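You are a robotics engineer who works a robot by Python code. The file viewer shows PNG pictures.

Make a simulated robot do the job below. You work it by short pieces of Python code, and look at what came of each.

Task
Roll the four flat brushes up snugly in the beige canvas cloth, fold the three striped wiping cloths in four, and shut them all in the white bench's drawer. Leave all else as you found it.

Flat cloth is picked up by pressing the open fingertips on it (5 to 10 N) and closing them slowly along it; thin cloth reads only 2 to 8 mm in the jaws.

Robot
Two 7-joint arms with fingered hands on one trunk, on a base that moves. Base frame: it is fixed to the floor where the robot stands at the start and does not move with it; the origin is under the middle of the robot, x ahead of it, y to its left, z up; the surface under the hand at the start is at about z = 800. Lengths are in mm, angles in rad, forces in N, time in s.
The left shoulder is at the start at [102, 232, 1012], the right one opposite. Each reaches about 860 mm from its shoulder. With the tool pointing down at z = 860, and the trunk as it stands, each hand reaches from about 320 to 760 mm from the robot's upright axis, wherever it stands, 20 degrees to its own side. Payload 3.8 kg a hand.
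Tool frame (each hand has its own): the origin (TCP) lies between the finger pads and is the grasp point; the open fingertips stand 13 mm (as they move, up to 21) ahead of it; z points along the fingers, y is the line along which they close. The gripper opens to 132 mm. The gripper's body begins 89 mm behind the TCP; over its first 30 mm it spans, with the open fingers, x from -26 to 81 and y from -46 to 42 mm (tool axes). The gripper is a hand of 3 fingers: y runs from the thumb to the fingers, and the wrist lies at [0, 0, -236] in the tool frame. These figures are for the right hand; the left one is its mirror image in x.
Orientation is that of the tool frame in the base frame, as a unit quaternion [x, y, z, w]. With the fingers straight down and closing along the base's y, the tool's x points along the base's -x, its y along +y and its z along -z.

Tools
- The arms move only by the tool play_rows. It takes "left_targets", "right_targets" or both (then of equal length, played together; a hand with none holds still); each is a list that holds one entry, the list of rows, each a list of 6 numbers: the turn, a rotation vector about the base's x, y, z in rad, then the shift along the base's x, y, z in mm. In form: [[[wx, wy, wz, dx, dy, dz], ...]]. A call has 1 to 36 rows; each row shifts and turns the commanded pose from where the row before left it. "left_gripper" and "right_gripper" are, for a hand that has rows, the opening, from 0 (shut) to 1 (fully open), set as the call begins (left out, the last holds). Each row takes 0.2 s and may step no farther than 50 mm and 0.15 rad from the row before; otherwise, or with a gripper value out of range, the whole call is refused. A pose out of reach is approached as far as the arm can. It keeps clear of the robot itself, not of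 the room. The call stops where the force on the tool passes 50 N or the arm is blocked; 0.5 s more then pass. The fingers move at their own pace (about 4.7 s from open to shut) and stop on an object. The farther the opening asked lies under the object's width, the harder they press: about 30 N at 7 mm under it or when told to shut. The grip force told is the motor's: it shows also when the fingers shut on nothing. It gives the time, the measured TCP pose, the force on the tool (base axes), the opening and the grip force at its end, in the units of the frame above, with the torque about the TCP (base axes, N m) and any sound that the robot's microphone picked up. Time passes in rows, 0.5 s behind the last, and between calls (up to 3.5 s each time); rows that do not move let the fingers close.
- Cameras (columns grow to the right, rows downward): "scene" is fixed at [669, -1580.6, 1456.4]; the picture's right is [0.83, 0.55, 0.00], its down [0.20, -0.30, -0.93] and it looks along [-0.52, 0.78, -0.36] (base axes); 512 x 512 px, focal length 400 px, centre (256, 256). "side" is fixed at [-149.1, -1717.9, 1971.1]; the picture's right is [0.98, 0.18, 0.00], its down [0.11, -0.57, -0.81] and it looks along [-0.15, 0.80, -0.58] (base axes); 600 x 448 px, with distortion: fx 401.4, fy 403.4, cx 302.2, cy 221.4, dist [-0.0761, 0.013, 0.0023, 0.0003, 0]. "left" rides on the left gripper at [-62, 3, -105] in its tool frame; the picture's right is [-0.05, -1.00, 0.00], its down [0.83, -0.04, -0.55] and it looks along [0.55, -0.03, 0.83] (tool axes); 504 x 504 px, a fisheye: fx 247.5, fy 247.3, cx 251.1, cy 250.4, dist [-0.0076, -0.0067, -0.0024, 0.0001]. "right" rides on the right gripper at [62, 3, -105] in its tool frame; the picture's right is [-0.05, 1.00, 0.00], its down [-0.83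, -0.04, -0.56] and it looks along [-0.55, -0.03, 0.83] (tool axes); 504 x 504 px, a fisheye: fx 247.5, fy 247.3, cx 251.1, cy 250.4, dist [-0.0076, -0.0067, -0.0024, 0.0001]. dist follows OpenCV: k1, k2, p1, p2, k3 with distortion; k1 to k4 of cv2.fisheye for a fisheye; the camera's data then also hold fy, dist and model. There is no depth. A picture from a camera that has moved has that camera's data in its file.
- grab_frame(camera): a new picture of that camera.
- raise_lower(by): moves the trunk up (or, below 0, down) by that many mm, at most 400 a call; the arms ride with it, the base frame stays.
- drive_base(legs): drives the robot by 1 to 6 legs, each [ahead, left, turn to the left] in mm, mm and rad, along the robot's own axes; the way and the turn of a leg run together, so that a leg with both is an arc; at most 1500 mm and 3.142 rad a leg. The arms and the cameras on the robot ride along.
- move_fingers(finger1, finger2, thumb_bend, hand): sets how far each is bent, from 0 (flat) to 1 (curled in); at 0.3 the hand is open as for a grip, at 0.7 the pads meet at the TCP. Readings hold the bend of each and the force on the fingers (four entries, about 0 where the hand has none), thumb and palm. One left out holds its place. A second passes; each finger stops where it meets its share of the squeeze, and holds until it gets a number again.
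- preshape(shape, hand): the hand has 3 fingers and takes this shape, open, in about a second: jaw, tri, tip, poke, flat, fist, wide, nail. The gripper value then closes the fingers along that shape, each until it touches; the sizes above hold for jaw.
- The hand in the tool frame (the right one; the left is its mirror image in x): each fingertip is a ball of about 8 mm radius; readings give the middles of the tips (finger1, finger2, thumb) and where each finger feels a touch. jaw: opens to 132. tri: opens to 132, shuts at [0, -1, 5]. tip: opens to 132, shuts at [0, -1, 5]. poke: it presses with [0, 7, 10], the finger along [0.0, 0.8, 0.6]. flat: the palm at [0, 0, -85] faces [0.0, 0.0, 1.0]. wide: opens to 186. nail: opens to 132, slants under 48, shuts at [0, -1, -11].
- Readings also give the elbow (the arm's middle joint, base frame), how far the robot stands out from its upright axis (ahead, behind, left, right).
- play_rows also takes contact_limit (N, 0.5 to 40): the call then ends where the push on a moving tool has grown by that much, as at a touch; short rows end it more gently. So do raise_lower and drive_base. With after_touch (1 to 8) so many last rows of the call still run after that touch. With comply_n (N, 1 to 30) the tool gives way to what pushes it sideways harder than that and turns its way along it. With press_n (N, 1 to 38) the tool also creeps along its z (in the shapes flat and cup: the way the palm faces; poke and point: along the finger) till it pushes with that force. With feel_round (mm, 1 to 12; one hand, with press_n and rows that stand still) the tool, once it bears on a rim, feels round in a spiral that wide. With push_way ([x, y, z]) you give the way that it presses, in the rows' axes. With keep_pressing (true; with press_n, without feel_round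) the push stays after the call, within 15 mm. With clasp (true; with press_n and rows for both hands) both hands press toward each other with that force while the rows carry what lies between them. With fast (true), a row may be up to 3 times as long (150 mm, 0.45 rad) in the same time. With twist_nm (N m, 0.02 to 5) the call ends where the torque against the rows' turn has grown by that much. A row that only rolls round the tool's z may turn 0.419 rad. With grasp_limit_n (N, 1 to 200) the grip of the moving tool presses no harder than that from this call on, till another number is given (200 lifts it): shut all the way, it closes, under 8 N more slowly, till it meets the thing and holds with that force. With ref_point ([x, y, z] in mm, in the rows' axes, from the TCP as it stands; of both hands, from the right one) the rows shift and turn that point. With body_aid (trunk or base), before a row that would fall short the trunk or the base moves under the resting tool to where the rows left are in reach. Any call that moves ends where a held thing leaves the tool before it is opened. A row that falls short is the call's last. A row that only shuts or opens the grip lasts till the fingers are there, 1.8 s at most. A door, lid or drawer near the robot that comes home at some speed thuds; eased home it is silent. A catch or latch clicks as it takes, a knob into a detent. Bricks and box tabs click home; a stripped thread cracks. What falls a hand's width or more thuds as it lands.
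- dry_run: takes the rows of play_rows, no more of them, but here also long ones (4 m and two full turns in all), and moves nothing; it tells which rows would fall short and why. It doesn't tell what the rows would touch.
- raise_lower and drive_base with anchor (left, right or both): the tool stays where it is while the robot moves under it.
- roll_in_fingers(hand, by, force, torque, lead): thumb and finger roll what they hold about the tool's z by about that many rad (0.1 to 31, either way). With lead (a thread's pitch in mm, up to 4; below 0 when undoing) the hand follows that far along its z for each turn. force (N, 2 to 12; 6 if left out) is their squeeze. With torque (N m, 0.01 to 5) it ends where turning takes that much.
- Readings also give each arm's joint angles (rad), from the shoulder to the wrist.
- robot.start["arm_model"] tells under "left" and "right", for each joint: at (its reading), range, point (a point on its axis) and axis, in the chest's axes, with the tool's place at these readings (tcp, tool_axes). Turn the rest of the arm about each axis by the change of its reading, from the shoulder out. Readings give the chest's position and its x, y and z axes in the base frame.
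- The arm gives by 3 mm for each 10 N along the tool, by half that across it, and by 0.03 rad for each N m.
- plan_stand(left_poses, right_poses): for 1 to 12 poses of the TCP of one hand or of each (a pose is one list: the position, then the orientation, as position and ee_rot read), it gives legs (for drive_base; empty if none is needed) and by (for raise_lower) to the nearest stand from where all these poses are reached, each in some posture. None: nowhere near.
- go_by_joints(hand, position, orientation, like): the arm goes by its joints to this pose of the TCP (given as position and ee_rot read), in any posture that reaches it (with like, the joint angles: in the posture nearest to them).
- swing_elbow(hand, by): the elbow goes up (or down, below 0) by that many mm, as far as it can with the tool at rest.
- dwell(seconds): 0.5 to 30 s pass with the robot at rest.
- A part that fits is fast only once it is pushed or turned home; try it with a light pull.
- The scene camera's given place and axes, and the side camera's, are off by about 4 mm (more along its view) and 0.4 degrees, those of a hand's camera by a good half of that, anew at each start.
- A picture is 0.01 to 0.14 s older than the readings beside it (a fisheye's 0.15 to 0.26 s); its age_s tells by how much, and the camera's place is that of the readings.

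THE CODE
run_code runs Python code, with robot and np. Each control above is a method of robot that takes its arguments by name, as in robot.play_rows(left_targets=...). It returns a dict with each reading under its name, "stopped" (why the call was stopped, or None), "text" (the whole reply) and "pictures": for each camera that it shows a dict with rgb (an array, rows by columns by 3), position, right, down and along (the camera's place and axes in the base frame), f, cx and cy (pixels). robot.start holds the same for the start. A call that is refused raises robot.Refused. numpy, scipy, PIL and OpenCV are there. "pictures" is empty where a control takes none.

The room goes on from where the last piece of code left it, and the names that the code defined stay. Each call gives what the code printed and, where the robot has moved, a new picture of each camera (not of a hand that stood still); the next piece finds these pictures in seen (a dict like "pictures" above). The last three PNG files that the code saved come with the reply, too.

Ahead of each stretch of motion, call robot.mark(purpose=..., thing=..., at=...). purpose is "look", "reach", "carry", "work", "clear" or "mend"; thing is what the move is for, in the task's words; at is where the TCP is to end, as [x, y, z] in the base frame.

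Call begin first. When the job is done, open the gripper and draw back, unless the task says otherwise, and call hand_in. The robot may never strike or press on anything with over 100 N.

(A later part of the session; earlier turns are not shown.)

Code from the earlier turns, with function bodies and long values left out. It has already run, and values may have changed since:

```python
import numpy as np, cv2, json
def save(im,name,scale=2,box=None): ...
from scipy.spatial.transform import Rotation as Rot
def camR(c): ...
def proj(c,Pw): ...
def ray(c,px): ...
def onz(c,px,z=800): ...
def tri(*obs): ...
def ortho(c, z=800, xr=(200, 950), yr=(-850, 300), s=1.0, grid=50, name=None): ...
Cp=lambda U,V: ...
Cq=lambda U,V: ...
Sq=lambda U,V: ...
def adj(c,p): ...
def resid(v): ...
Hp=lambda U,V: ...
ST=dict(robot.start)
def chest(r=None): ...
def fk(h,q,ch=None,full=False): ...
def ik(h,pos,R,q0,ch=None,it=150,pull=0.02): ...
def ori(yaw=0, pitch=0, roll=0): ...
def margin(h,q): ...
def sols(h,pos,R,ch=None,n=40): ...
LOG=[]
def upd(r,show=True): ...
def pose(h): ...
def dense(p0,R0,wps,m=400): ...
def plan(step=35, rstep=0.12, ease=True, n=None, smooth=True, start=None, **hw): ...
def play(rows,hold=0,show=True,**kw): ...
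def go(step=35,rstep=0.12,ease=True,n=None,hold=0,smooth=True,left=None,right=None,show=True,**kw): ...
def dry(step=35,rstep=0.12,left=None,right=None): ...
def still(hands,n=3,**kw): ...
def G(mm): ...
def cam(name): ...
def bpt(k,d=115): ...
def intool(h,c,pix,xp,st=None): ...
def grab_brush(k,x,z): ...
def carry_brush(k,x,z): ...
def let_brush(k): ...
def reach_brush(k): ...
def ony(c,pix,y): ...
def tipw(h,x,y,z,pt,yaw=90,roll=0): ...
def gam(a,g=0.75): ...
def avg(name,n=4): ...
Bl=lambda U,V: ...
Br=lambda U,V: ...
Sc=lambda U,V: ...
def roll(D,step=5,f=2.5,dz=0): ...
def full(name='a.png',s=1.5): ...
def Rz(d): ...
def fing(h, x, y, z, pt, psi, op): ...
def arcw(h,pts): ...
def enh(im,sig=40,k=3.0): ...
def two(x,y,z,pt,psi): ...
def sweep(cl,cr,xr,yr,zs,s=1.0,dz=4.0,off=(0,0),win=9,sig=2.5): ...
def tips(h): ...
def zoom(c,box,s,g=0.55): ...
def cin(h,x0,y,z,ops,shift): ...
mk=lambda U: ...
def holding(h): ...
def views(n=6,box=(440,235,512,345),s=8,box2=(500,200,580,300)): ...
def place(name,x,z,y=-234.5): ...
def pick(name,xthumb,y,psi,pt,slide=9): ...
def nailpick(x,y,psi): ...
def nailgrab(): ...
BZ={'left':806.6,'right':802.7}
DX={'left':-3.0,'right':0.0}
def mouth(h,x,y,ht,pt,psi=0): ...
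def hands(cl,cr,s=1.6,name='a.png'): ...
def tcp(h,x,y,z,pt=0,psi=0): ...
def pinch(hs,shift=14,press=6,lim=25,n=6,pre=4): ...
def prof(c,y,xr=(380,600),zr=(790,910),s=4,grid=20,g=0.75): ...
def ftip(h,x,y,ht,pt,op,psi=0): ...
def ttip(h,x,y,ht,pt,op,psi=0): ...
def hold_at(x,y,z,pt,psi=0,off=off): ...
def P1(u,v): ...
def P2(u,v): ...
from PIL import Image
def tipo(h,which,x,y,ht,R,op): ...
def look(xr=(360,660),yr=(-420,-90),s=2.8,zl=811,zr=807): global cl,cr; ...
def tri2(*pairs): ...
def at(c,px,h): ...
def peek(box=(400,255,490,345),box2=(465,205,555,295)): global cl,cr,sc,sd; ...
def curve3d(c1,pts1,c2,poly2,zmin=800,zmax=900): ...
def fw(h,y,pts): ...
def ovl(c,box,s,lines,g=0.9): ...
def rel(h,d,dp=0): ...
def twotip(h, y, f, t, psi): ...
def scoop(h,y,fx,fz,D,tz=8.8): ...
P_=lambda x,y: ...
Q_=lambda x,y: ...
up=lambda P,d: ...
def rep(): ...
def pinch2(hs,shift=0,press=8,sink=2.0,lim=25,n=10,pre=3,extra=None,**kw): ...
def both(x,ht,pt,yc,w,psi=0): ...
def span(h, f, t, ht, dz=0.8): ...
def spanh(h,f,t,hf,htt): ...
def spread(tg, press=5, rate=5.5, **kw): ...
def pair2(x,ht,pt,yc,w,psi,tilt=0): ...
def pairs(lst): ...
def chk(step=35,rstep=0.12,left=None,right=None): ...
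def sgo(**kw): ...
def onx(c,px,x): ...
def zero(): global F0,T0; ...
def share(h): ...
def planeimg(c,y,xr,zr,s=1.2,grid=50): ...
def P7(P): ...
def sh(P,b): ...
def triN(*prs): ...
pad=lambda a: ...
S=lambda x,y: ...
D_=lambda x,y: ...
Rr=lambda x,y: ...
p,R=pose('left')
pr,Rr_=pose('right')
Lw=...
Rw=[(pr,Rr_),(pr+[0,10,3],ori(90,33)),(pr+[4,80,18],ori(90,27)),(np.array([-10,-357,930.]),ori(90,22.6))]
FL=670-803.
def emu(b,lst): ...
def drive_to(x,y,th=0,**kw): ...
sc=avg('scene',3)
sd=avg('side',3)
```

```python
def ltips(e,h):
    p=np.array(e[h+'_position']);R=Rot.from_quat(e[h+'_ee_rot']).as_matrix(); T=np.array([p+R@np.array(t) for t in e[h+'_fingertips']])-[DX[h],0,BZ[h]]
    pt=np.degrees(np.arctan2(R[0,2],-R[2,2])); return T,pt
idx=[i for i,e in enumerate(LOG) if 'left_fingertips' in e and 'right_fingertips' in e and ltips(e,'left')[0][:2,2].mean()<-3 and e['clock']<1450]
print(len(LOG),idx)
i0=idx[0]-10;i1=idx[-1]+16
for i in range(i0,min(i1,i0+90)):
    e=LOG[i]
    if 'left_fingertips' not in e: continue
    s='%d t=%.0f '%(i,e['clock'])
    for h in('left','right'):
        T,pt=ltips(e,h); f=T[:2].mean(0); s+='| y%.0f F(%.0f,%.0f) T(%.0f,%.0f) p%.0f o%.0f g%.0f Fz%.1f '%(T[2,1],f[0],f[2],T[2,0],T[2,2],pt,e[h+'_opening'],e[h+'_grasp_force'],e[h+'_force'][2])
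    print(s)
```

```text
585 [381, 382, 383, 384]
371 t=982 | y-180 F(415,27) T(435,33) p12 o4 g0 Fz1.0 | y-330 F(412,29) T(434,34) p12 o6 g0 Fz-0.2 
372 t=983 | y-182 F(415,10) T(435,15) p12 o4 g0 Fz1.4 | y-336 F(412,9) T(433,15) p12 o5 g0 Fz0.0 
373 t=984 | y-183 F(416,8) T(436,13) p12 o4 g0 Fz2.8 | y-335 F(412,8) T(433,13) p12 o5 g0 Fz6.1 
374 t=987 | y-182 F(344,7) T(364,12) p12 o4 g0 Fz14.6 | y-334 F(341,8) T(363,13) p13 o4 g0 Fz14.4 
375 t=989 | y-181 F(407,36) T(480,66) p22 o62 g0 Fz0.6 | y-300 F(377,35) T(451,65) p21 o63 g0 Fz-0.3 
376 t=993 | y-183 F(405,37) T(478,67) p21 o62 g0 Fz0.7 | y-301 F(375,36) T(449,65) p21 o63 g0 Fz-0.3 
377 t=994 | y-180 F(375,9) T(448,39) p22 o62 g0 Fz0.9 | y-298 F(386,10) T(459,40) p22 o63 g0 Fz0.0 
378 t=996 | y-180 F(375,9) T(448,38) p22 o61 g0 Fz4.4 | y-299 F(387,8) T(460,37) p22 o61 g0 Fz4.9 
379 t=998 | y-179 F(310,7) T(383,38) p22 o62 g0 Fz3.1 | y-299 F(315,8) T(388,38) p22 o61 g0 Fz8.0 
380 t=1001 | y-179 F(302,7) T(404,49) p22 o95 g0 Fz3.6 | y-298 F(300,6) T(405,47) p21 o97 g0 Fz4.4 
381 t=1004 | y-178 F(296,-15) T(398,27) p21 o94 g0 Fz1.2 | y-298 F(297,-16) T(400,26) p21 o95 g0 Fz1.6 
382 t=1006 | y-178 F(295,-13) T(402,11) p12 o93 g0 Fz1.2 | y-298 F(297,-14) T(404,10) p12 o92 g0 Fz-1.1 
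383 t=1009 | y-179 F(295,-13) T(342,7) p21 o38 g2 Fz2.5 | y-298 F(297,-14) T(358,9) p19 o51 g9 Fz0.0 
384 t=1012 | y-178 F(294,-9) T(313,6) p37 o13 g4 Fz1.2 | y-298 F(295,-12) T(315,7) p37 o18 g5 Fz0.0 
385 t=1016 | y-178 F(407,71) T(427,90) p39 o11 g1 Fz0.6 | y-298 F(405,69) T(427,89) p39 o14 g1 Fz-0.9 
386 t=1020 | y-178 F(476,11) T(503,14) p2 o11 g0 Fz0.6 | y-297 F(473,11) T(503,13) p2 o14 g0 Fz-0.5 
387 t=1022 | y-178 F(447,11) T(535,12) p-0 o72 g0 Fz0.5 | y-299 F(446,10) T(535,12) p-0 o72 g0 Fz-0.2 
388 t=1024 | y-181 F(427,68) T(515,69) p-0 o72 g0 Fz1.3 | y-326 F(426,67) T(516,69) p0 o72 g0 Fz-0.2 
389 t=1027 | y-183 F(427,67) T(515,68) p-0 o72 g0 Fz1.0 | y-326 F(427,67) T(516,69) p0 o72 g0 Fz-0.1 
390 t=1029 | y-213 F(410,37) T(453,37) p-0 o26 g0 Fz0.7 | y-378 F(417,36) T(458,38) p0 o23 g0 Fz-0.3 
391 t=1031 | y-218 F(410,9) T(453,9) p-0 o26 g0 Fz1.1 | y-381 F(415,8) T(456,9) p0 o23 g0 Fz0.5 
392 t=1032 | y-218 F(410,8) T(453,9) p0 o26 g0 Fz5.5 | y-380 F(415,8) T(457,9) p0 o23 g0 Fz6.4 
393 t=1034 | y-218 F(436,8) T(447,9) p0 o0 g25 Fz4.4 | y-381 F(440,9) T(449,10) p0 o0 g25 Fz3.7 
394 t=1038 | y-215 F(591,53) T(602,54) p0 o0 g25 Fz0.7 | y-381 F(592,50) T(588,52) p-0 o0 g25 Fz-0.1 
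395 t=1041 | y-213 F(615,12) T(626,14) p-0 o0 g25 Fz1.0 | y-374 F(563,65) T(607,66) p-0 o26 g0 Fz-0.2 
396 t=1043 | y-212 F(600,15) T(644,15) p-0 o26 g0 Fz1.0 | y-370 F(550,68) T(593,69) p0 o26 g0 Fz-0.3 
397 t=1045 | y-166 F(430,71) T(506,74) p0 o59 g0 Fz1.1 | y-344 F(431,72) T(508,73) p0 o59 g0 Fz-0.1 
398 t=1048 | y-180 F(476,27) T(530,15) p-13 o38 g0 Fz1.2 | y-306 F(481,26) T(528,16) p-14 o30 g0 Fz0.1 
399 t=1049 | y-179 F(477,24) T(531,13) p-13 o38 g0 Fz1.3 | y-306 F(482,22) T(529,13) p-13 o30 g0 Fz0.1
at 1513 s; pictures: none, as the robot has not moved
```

```python
for i in range(399,470):
    e=LOG[i]
    if 'left_fingertips' not in e: continue
    s='%d t=%.0f '%(i,e['clock'])
    for h in('left','right'):
        T,pt=ltips(e,h); f=T[:2].mean(0); s+='| y%.0f F(%.0f,%.0f) T(%.0f,%.0f) p%.0f o%.0f g%.0f Fz%.1f '%(T[2,1],f[0],f[2],T[2,0],T[2,2],pt,e[h+'_opening'],e[h+'_grasp_force'],e[h+'_force'][2])
    print(s)
cl=avg('left',4); cr=avg('right',4); sc=avg('scene',6)
Image.fromarray(np.hstack([zoom(cl,(240,90,390,340),4.4,0.9),zoom(cr,(130,55,280,305),4.4,0.9)])).save('a.png')
Image.fromarray(zoom(sc,(365,270,440,325),18,1.1)).save('b.png')
```

```text
399 t=1049 | y-179 F(477,24) T(531,13) p-13 o38 g0 Fz1.3 | y-306 F(482,22) T(529,13) p-13 o30 g0 Fz0.1 
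400 t=1050 | y-181 F(477,19) T(532,11) p-9 o38 g0 Fz2.0 | y-306 F(481,21) T(528,14) p-10 o30 g0 Fz2.8 
401 t=1051 | y-180 F(495,20) T(532,12) p-13 o21 g0 Fz0.9 | y-306 F(502,20) T(520,17) p-13 o11 g2 Fz4.5 
402 t=1055 | y-166 F(434,24) T(534,21) p-2 o81 g0 Fz0.9 | y-313 F(430,22) T(531,22) p-1 o84 g0 Fz2.0 
403 t=1057 | y-166 F(485,33) T(552,12) p-18 o55 g0 Fz0.4 | y-310 F(444,31) T(543,12) p-12 o84 g0 Fz-0.2 
404 t=1059 | y-166 F(462,33) T(530,12) p-17 o55 g0 Fz1.2 | y-310 F(430,31) T(529,12) p-12 o84 g0 Fz-0.1 
405 t=1060 | y-166 F(456,10) T(534,9) p-2 o60 g0 Fz2.6 | y-309 F(421,10) T(530,8) p-1 o90 g0 Fz0.3 
406 t=1061 | y-166 F(456,10) T(533,10) p-1 o60 g0 Fz7.3 | y-310 F(421,8) T(531,8) p-1 o90 g0 Fz5.4 
407 t=1064 | y-168 F(412,10) T(532,9) p-1 o103 g0 Fz5.5 | y-310 F(389,8) T(530,7) p-0 o125 g0 Fz4.7 
408 t=1065 | y-165 F(411,31) T(532,29) p-2 o103 g0 Fz1.0 | y-309 F(389,30) T(530,29) p-1 o123 g0 Fz-0.2 
409 t=1069 | y-170 F(411,25) T(446,26) p-1 o16 g0 Fz0.5 | y-323 F(379,23) T(415,24) p-1 o19 g0 Fz-0.1 
410 t=1070 | y-169 F(410,8) T(445,10) p0 o16 g0 Fz2.2 | y-323 F(375,7) T(412,9) p-0 o19 g0 Fz1.0 
411 t=1071 | y-169 F(410,7) T(444,9) p0 o16 g0 Fz5.9 | y-323 F(376,7) T(412,9) p-0 o20 g0 Fz4.0 
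412 t=1073 | y-170 F(437,10) T(433,12) p0 o0 g25 Fz2.8 | y-322 F(400,9) T(403,11) p-0 o0 g25 Fz5.7 
413 t=1074 | y-170 F(441,24) T(436,25) p0 o0 g25 Fz0.6 | y-323 F(408,22) T(406,24) p-0 o0 g25 Fz-0.2 
414 t=1079 | y-166 F(424,30) T(537,29) p-1 o93 g0 Fz0.6 | y-293 F(393,29) T(534,28) p-1 o123 g0 Fz-0.2 
415 t=1081 | y-169 F(437,9) T(537,15) p3 o82 g0 Fz5.9 | y-282 F(418,7) T(543,14) p3 o105 g0 Fz4.8 
416 t=1082 | y-168 F(438,12) T(539,15) p1 o84 g0 Fz1.4 | y-282 F(418,7) T(543,14) p3 o107 g0 Fz3.6 
417 t=1084 | y-169 F(476,14) T(543,13) p-1 o50 g0 Fz1.1 | y-282 F(419,8) T(543,15) p3 o107 g0 Fz3.3 
418 t=1086 | y-168 F(459,9) T(544,12) p1 o68 g0 Fz2.9 | y-280 F(454,8) T(542,12) p1 o71 g0 Fz1.7 
419 t=1088 | y-168 F(490,16) T(537,11) p-9 o32 g1 Fz1.7 | y-281 F(482,15) T(536,10) p-7 o38 g1 Fz0.5 
420 t=1091 | y-168 F(451,9) T(532,10) p-0 o64 g1 Fz9.9 | y-282 F(430,7) T(539,9) p0 o92 g0 Fz6.4 
421 t=1093 | y-168 F(439,9) T(524,9) p-0 o81 g18 Fz10.6 | y-281 F(429,7) T(538,8) p0 o91 g0 Fz6.0 
422 t=1094 | y-168 F(453,9) T(508,10) p-1 o40 g1 Fz10.7 | y-282 F(429,7) T(538,8) p0 o92 g0 Fz5.9 
423 t=1095 | y-167 F(453,9) T(508,9) p-1 o40 g1 Fz6.5 | y-282 F(429,7) T(538,8) p0 o91 g0 Fz5.7 
424 t=1096 | y-167 F(432,8) T(509,9) p-0 o64 g1 Fz4.7 | y-281 F(429,7) T(538,8) p0 o91 g0 Fz7.0 
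425 t=1097 | y-168 F(432,32) T(509,32) p-0 o64 g0 Fz1.0 | y-282 F(428,29) T(537,29) p-1 o91 g0 Fz-0.2 
426 t=1101 | y-170 F(419,25) T(453,22) p-5 o18 g0 Fz1.0 | y-333 F(403,23) T(445,21) p-3 o26 g0 Fz-0.2 
427 t=1102 | y-171 F(419,11) T(453,10) p-3 o18 g0 Fz3.8 | y-333 F(404,9) T(446,9) p-2 o26 g0 Fz2.8 
428 t=1102 | y-171 F(419,10) T(453,9) p-3 o18 g0 Fz7.1 | y-333 F(405,9) T(446,9) p-2 o25 g0 Fz6.4 
429 t=1104 | y-171 F(441,10) T(445,11) p-3 o0 g24 Fz4.2 | y-332 F(432,7) T(442,8) p-2 o0 g25 Fz4.5 
430 t=1106 | y-170 F(451,31) T(453,34) p-3 o0 g26 Fz0.9 | y-332 F(442,30) T(450,30) p-2 o0 g25 Fz-0.2 
431 t=1108 | y-169 F(467,58) T(468,61) p0 o0 g25 Fz0.5 | y-331 F(470,56) T(478,57) p-2 o0 g25 Fz-0.4 
432 t=1111 | y-162 F(512,37) T(514,40) p-14 o0 g25 Fz1.1 | y-332 F(530,38) T(538,37) p-14 o0 g25 Fz-0.3 
433 t=1113 | y-160 F(532,20) T(529,24) p-20 o0 g25 Fz1.2 | y-332 F(548,22) T(556,20) p-20 o0 g25 Fz-0.1 
434 t=1114 | y-163 F(524,43) T(567,35) p-12 o28 g0 Fz1.0 | y-328 F(551,21) T(581,15) p-14 o23 g0 Fz-0.2 
435 t=1117 | y-175 F(589,39) T(633,40) p-0 o28 g0 Fz1.2 | y-344 F(587,35) T(630,35) p-0 o27 g0 Fz-0.3 
436 t=1119 | y-177 F(589,10) T(634,10) p-2 o29 g0 Fz2.5 | y-344 F(592,10) T(635,9) p-2 o27 g0 Fz3.3 
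437 t=1120 | y-177 F(590,10) T(634,10) p-1 o28 g0 Fz4.8 | y-344 F(592,10) T(635,9) p-1 o27 g0 Fz5.3 
438 t=1122 | y-177 F(595,10) T(608,10) p-1 o0 g25 Fz5.3 | y-341 F(598,9) T(609,12) p-1 o0 g26 Fz4.4 
439 t=1123 | y-176 F(587,35) T(599,35) p-2 o0 g25 Fz0.7 | y-342 F(589,34) T(599,36) p-2 o0 g25 Fz-0.3 
440 t=1126 | y-170 F(522,92) T(535,93) p2 o0 g25 Fz0.6 | y-340 F(543,80) T(553,83) p2 o0 g25 Fz0.1 
441 t=1129 | y-172 F(474,82) T(487,83) p5 o0 g26 Fz0.6 | y-339 F(496,66) T(506,70) p5 o0 g25 Fz0.1 
442 t=1132 | y-170 F(444,17) T(456,20) p12 o0 g25 Fz1.1 | y-338 F(465,17) T(475,22) p12 o0 g25 Fz-0.1 
443 t=1135 | y-167 F(340,13) T(352,15) p8 o0 g25 Fz0.9 | y-335 F(344,12) T(354,17) p8 o0 g25 Fz0.0 
444 t=1140 | y-167 F(311,13) T(350,19) p8 o22 g0 Fz0.9 | y-336 F(316,12) T(353,18) p8 o23 g0 Fz-0.4 
445 t=1143 | y-160 F(366,110) T(406,110) p0 o22 g0 Fz1.0 | y-350 F(366,110) T(404,111) p0 o23 g0 Fz-0.5 
446 t=1146 | y-500 F(364,110) T(404,110) p0 o22 g0 Fz0.7 | y-689 F(366,109) T(404,111) p0 o23 g0 Fz-0.4 
447 t=1148 | y-552 F(500,72) T(545,73) p0 o27 g0 Fz1.3 | y-703 F(494,60) T(540,61) p-0 o28 g0 Fz-0.3 
448 t=1150 | y-562 F(501,10) T(546,10) p-1 o27 g0 Fz2.1 | y-712 F(500,10) T(544,11) p-1 o29 g0 Fz3.4 
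449 t=1151 | y-562 F(501,10) T(546,10) p-1 o28 g0 Fz6.9 | y-712 F(500,10) T(545,11) p-1 o28 g0 Fz5.8 
450 t=1153 | y-563 F(515,9) T(511,12) p-2 o0 g24 Fz0.8 | y-712 F(511,9) T(512,10) p-1 o0 g25 Fz4.4 
451 t=1155 | y-562 F(505,50) T(505,52) p-2 o0 g2 Fz1.0 | y-713 F(501,48) T(505,50) p-1 o0 g3 Fz-0.5 
452 t=1158 | y-562 F(469,43) T(532,44) p-0 o45 g0 Fz1.1 | y-712 F(462,44) T(526,44) p-0 o46 g0 Fz-0.4 
453 t=1160 | y-556 F(483,12) T(536,11) p-0 o34 g0 Fz2.4 | y-722 F(466,9) T(529,10) p0 o46 g0 Fz-0.4 
454 t=1162 | y-556 F(484,11) T(536,11) p-1 o34 g0 Fz2.8 | y-714 F(488,9) T(531,10) p0 o26 g0 Fz1.5 
455 t=1163 | y-556 F(484,10) T(535,11) p-1 o35 g0 Fz6.8 | y-715 F(489,8) T(530,9) p-0 o26 g0 Fz8.2 
456 t=1168 | y-557 F(505,10) T(517,11) p-0 o0 g24 Fz10.9 | y-711 F(496,9) T(512,10) p0 o2 g25 Fz8.7 
457 t=1169 | y-556 F(498,46) T(510,47) p-0 o0 g24 Fz0.7 | y-712 F(487,46) T(500,46) p0 o2 g25 Fz-0.5 
458 t=1172 | y-495 F(513,246) T(523,252) p25 o0 g25 Fz0.3 | y-693 F(514,247) T(526,254) p25 o1 g25 Fz-0.7 
459 t=1176 | y-484 F(545,246) T(554,252) p25 o0 g25 Fz0.5 | y-699 F(546,247) T(557,253) p25 o1 g25 Fz-0.4 
460 t=1179 | y-477 F(546,246) T(555,252) p25 o0 g25 Fz0.3 | y-699 F(546,247) T(557,253) p25 o1 g25 Fz-0.5 
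461 t=1180 | y-470 F(546,246) T(555,252) p25 o0 g25 Fz0.7 | y-699 F(546,247) T(557,253) p25 o1 g24 Fz-0.5 
462 t=1182 | y-463 F(546,247) T(555,252) p25 o0 g25 Fz0.8 | y-699 F(546,247) T(557,253) p25 o1 g25 Fz-0.5 
463 t=1186 | y-450 F(387,79) T(398,80) p-0 o0 g25 Fz0.5 | y-684 F(389,81) T(403,82) p0 o1 g24 Fz-0.4 
464 t=1188 | y-453 F(338,88) T(349,89) p0 o0 g25 Fz0.5 | y-684 F(358,73) T(371,74) p-0 o1 g25 Fz-0.6 
465 t=1190 | y-443 F(447,18) T(458,20) p0 o0 g25 Fz2.5 | y-677 F(427,20) T(440,21) p0 o1 g25 Fz1.9 
466 t=1193 | y-441 F(416,17) T(427,19) p-0 o0 g25 Fz2.0 | y-675 F(394,19) T(407,20) p-0 o1 g25 Fz1.3 
467 t=1194 | y-441 F(416,16) T(427,17) p-0 o0 g25 Fz2.4 | y-674 F(394,18) T(407,19) p-0 o1 g25 Fz2.7 
468 t=1198 | y-441 F(416,9) T(517,10) p-0 o85 g0 Fz4.1 | y-675 F(392,9) T(493,9) p-0 o85 g8 Fz4.9 
469 t=1199 | y-441 F(418,45) T(506,47) p-0 o71 g0 Fz0.9 | y-675 F(397,45) T(482,45) p-0 o69 g0 Fz-0.4
at 1513 s; pictures: a.png, b.png
```

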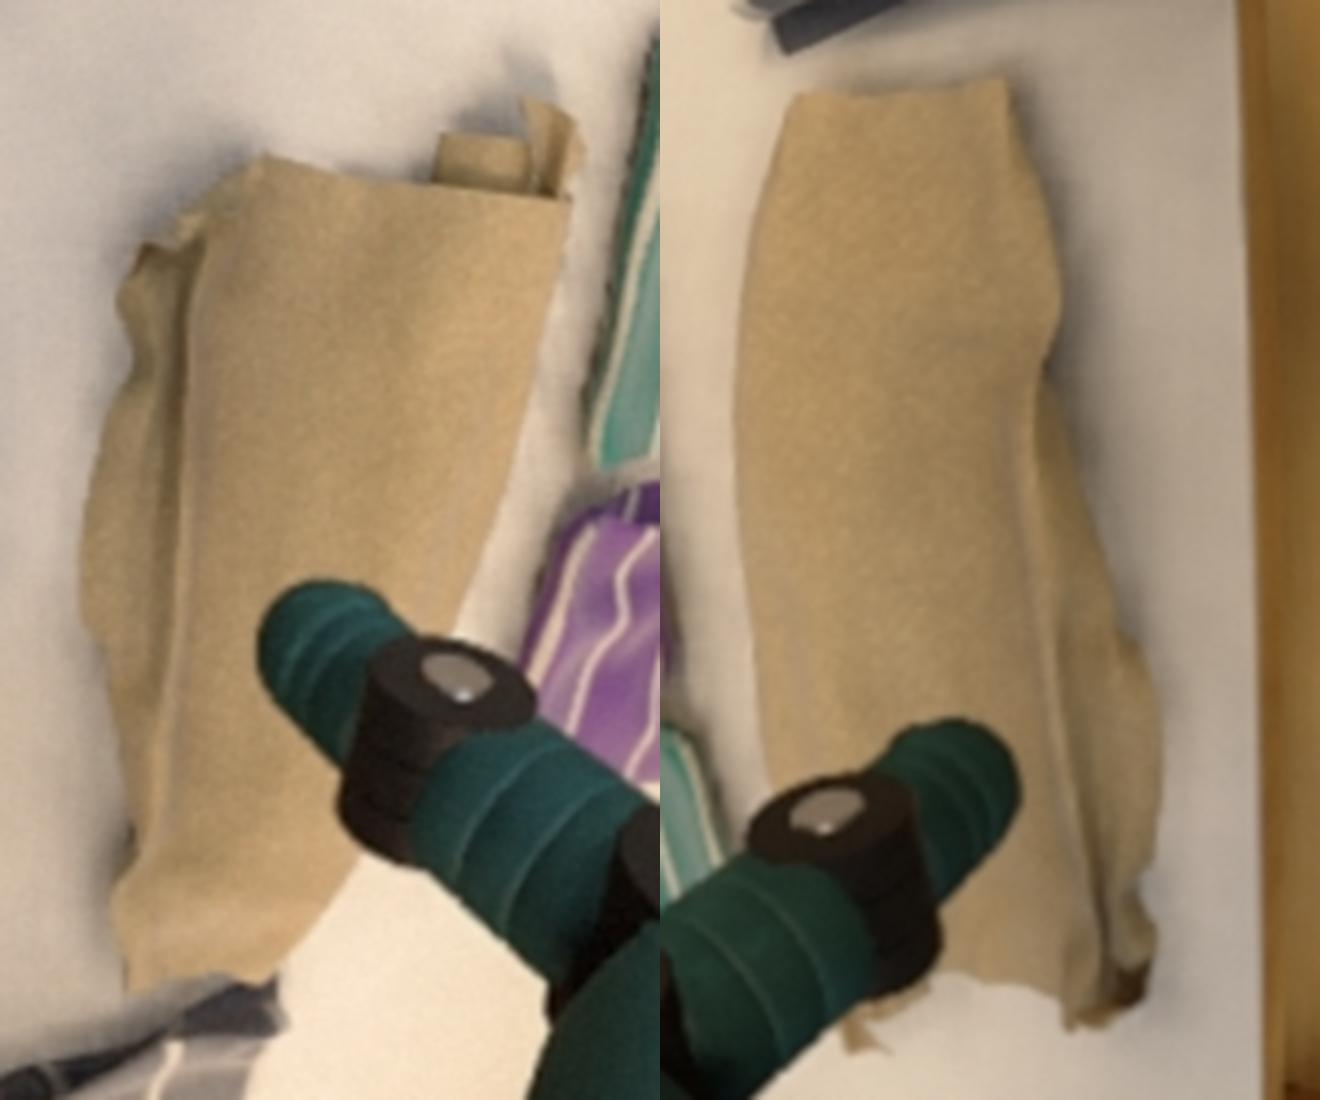

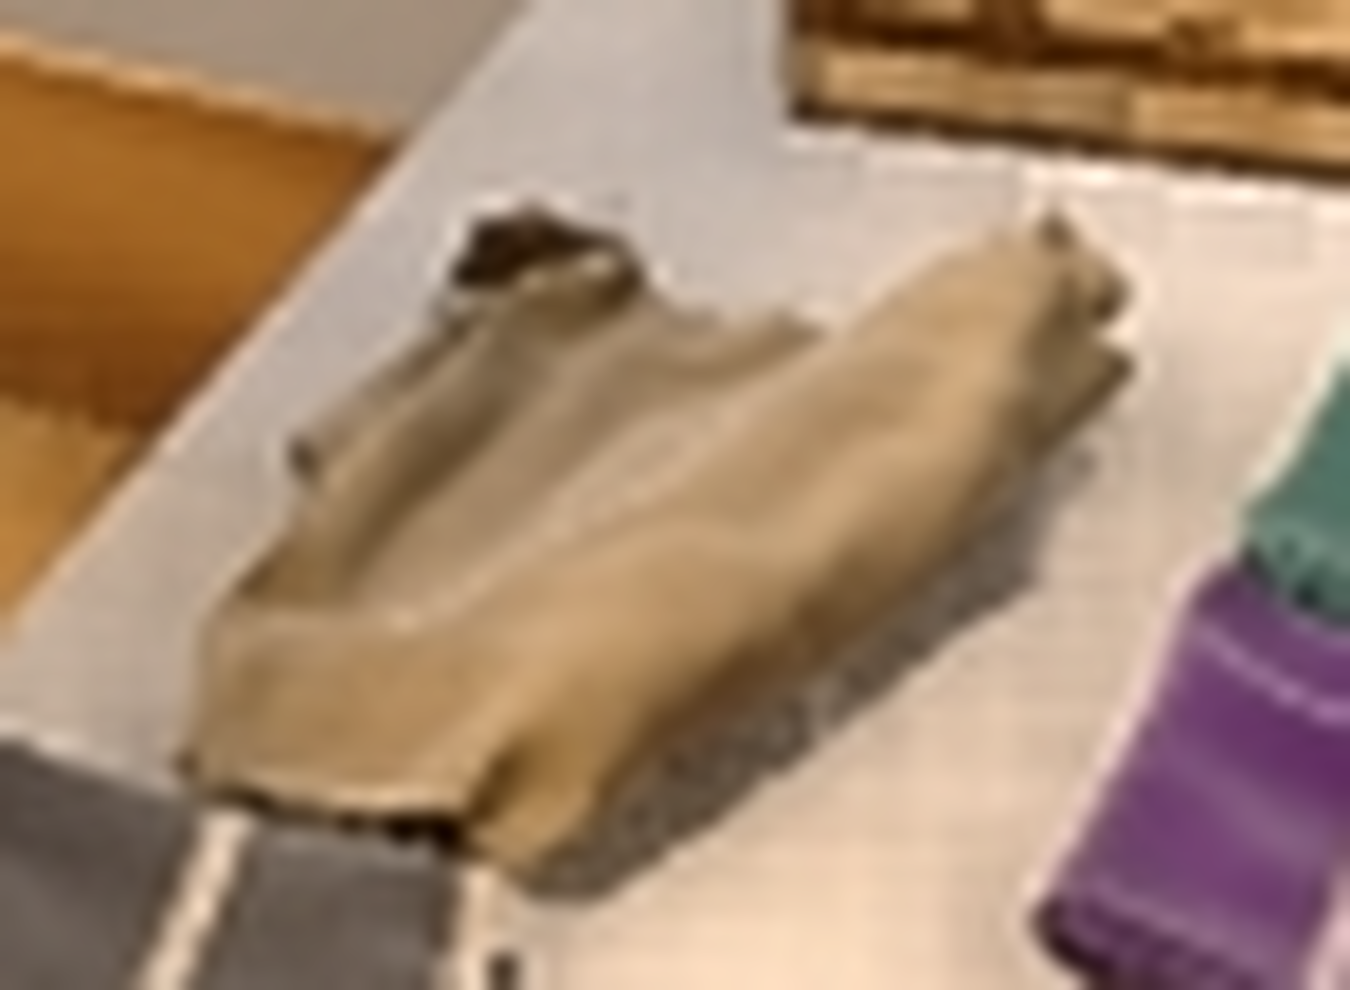

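```python
YL,YR=-178,-298
def FT(xl,xr,ht,pt,op): return ftip('left',xl,YL,ht,pt,op),ftip('right',xr,YR,ht,pt+0.6,op)
robot.mark(purpose='reach',thing='roll of brushes in the canvas cloth',at=[435,-238,835])
W=[FT(345,335,85,22,90),FT(390,372,50,22,90),FT(394,376,24,22,90)]
sgo(left=[w[0] for w in W],right=[w[1] for w in W],step=20,left_gripper=G(90),right_gripper=G(90)); rep()
look((290,530),(-440,-60),2.6,822,818)
sc=avg('scene',4); Image.fromarray(zoom(sc,(355,250,455,335),12,1.0)).save('b.png')
```

```text
t=1516.0 stop=None
 l p=[438.9, -177.9, 855.5] F=[-0.2, 0.5, 1.1] open=88.4 g=0.0
 r p=[423.0, -298.0, 852.4] F=[0.0, -0.6, -0.3] open=86.9 g=0.1
left [[394.6, -165.5, 23.6], [395.8, -190.0, 23.6], [493.5, -177.4, 65.0]] [0.0, 0.1, 0.0, 0.0, 0.1, 0.0] [-0.2, 0.5, 1.1] 106.7
right [[377.3, -309.5, 25.1], [375.7, -285.8, 24.9], [474.2, -298.1, 67.0]] [0.0, 0.1, 0.0, 0.1, 0.0, 0.0] [0.0, -0.6, -0.3] 106.3
at 1516 s; pictures: scene, right, left, side, a.png, c.png, b.png
```

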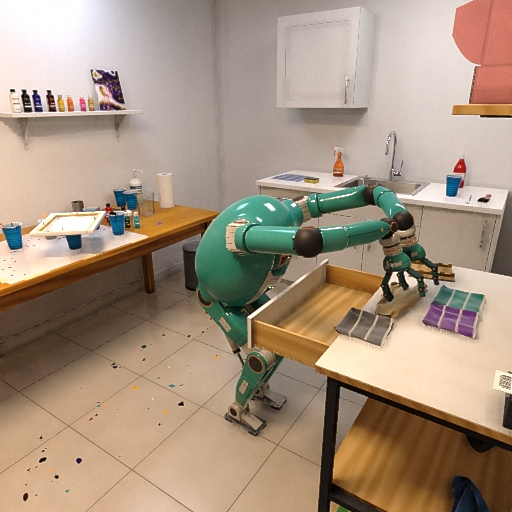

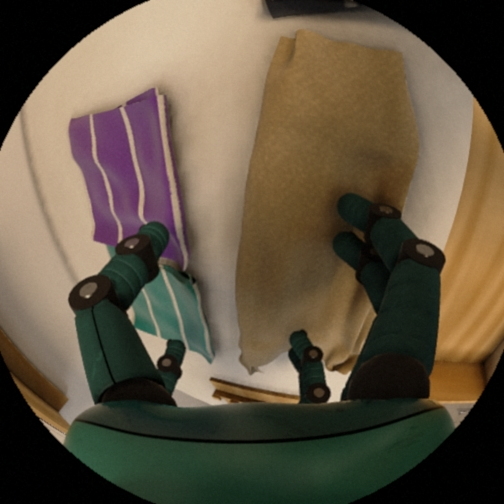

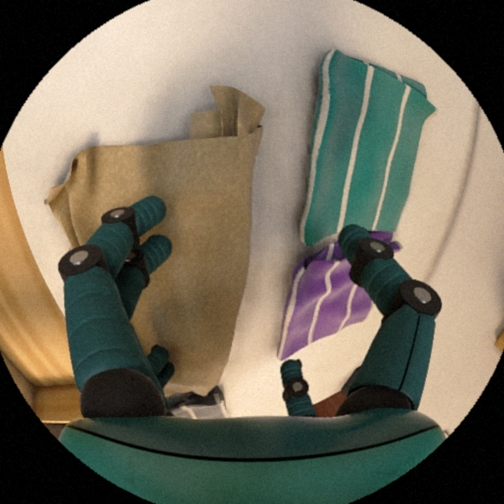

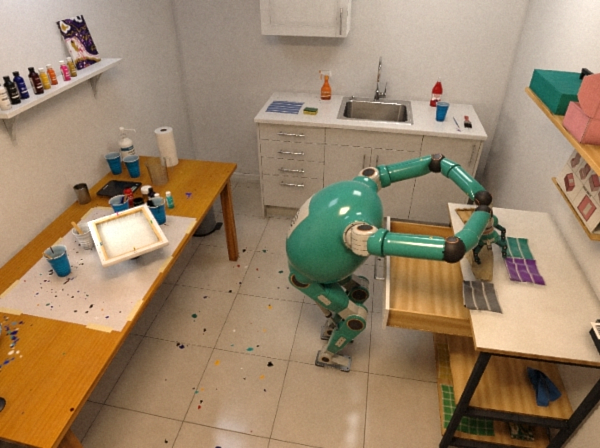

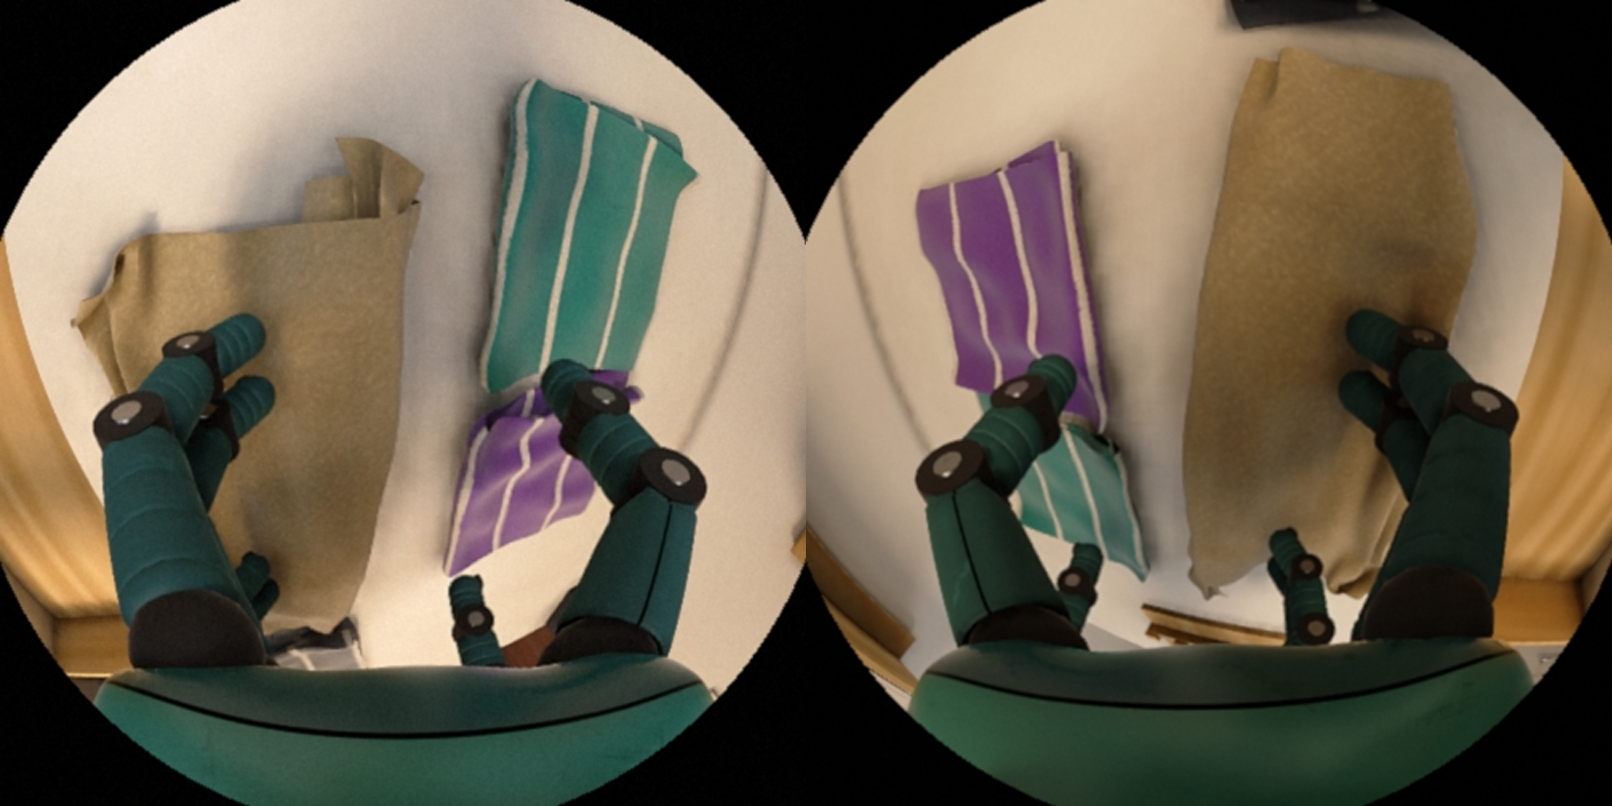

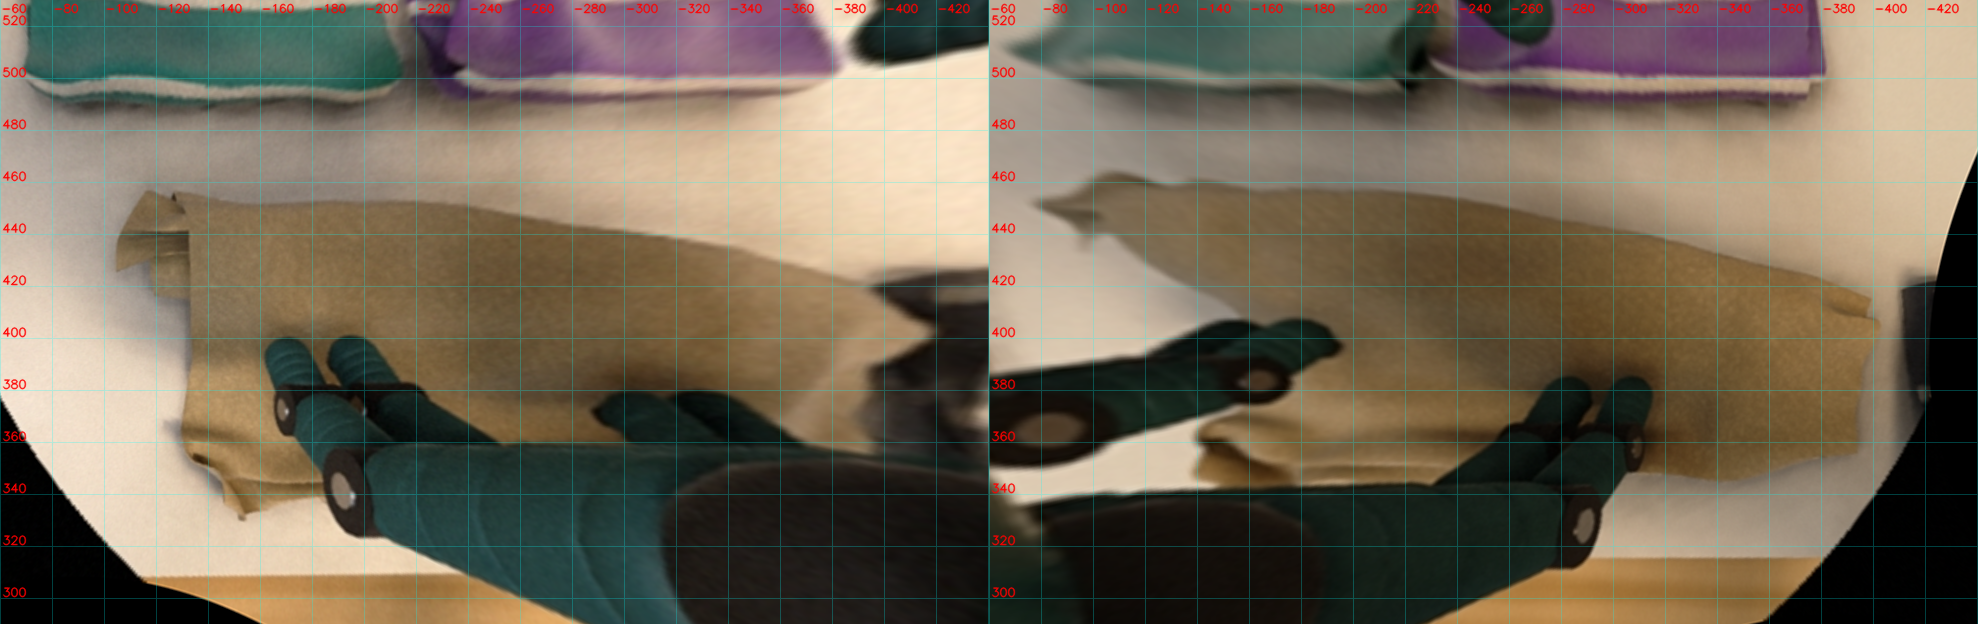

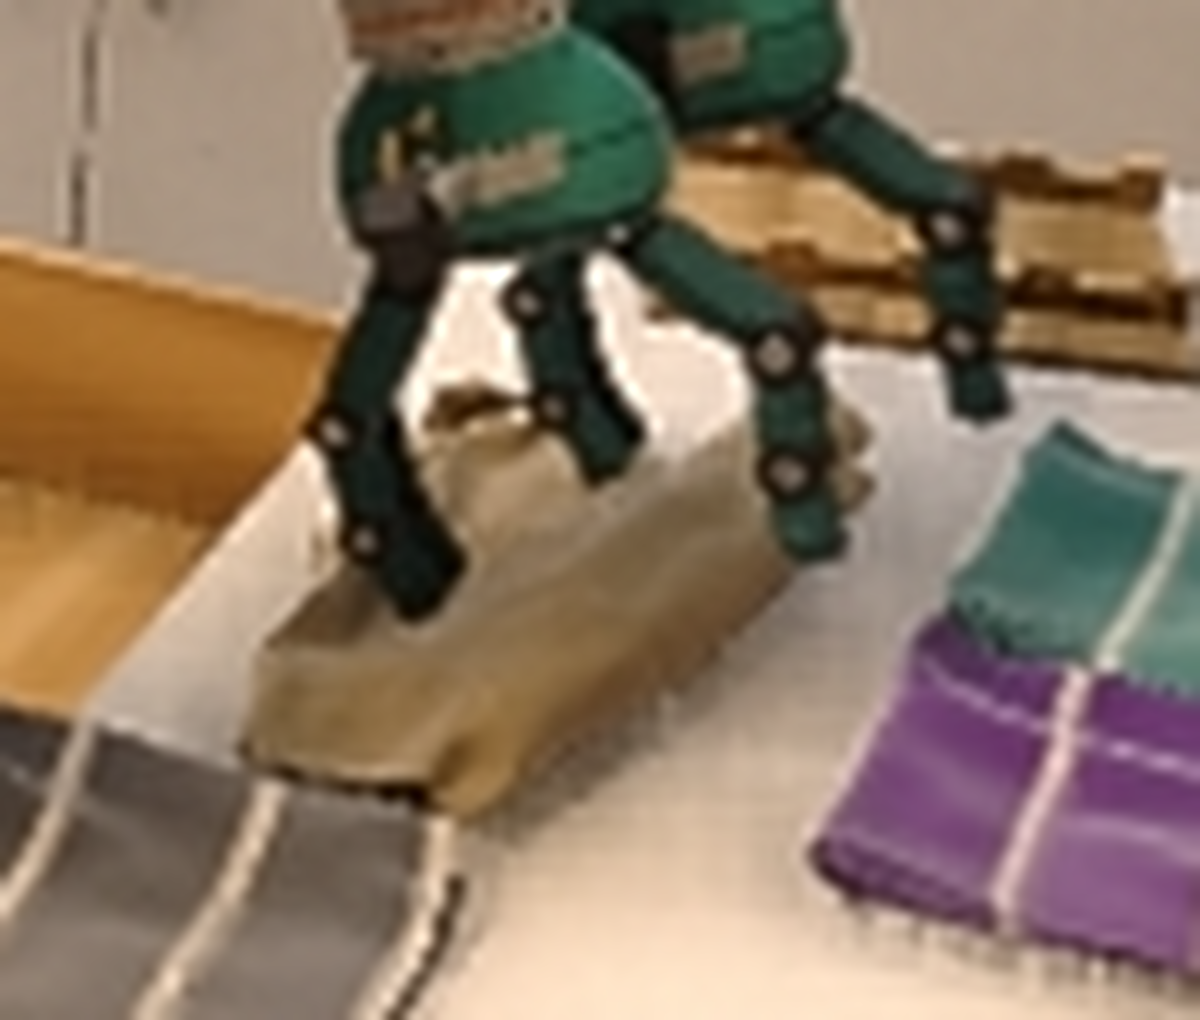

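```python
zero()
W=[FT(398,377,11,22,90)]
go(left=[w[0] for w in W],right=[w[1] for w in W],step=4,contact_limit=3); rep()
still(['left','right'],4,press_n=4); rep()
look((290,530),(-440,-60),2.6,822,818)
sc=avg('scene',4); Image.fromarray(zoom(sc,(355,250,455,335),12,1.0)).save('b.png')
```

```text
t=1517.3 stop=None
 l p=[442.5, -178.3, 841.8] F=[-0.3, 0.0, 0.6] open=88.4 g=0.1
 r p=[425.0, -297.9, 839.0] F=[-0.2, -0.5, 0.2] open=86.9 g=0.1
left [[398.2, -165.9, 9.9], [399.4, -190.4, 9.9], [497.1, -177.8, 51.3]] [0.1, 0.0, 0.0, 0.0, 0.0, 0.0] [-0.3, 0.0, 0.6] 106.7
right [[378.1, -309.5, 11.3], [377.7, -285.7, 11.5], [476.2, -298.0, 53.6]] [0.0, 0.1, 0.0, 0.0, 0.1, 0.0] [-0.2, -0.5, 0.2] 106.9
t=1518.6 stop=None
 l p=[443.4, -178.0, 839.9] F=[-0.5, 0.8, 3.6] open=89.2 g=0.0
 r p=[425.7, -297.7, 836.8] F=[-0.2, -1.4, 3.2] open=89.2 g=0.1
left [[399.0, -165.5, 8.8], [399.3, -189.8, 8.8], [498.1, -177.6, 49.2]] [0.0, 0.0, 0.1, 0.0, 0.1, 0.0] [-0.5, 0.8, 3.6] 106.8
right [[378.8, -309.5, 9.3], [378.3, -285.7, 9.4], [476.9, -297.6, 51.2]] [0.0, 0.1, 0.0, 0.0, 0.1, 0.0] [-0.2, -1.4, 3.2] 106.9
at 1519 s; pictures: scene, right, left, side, a.png, c.png, b.png
```

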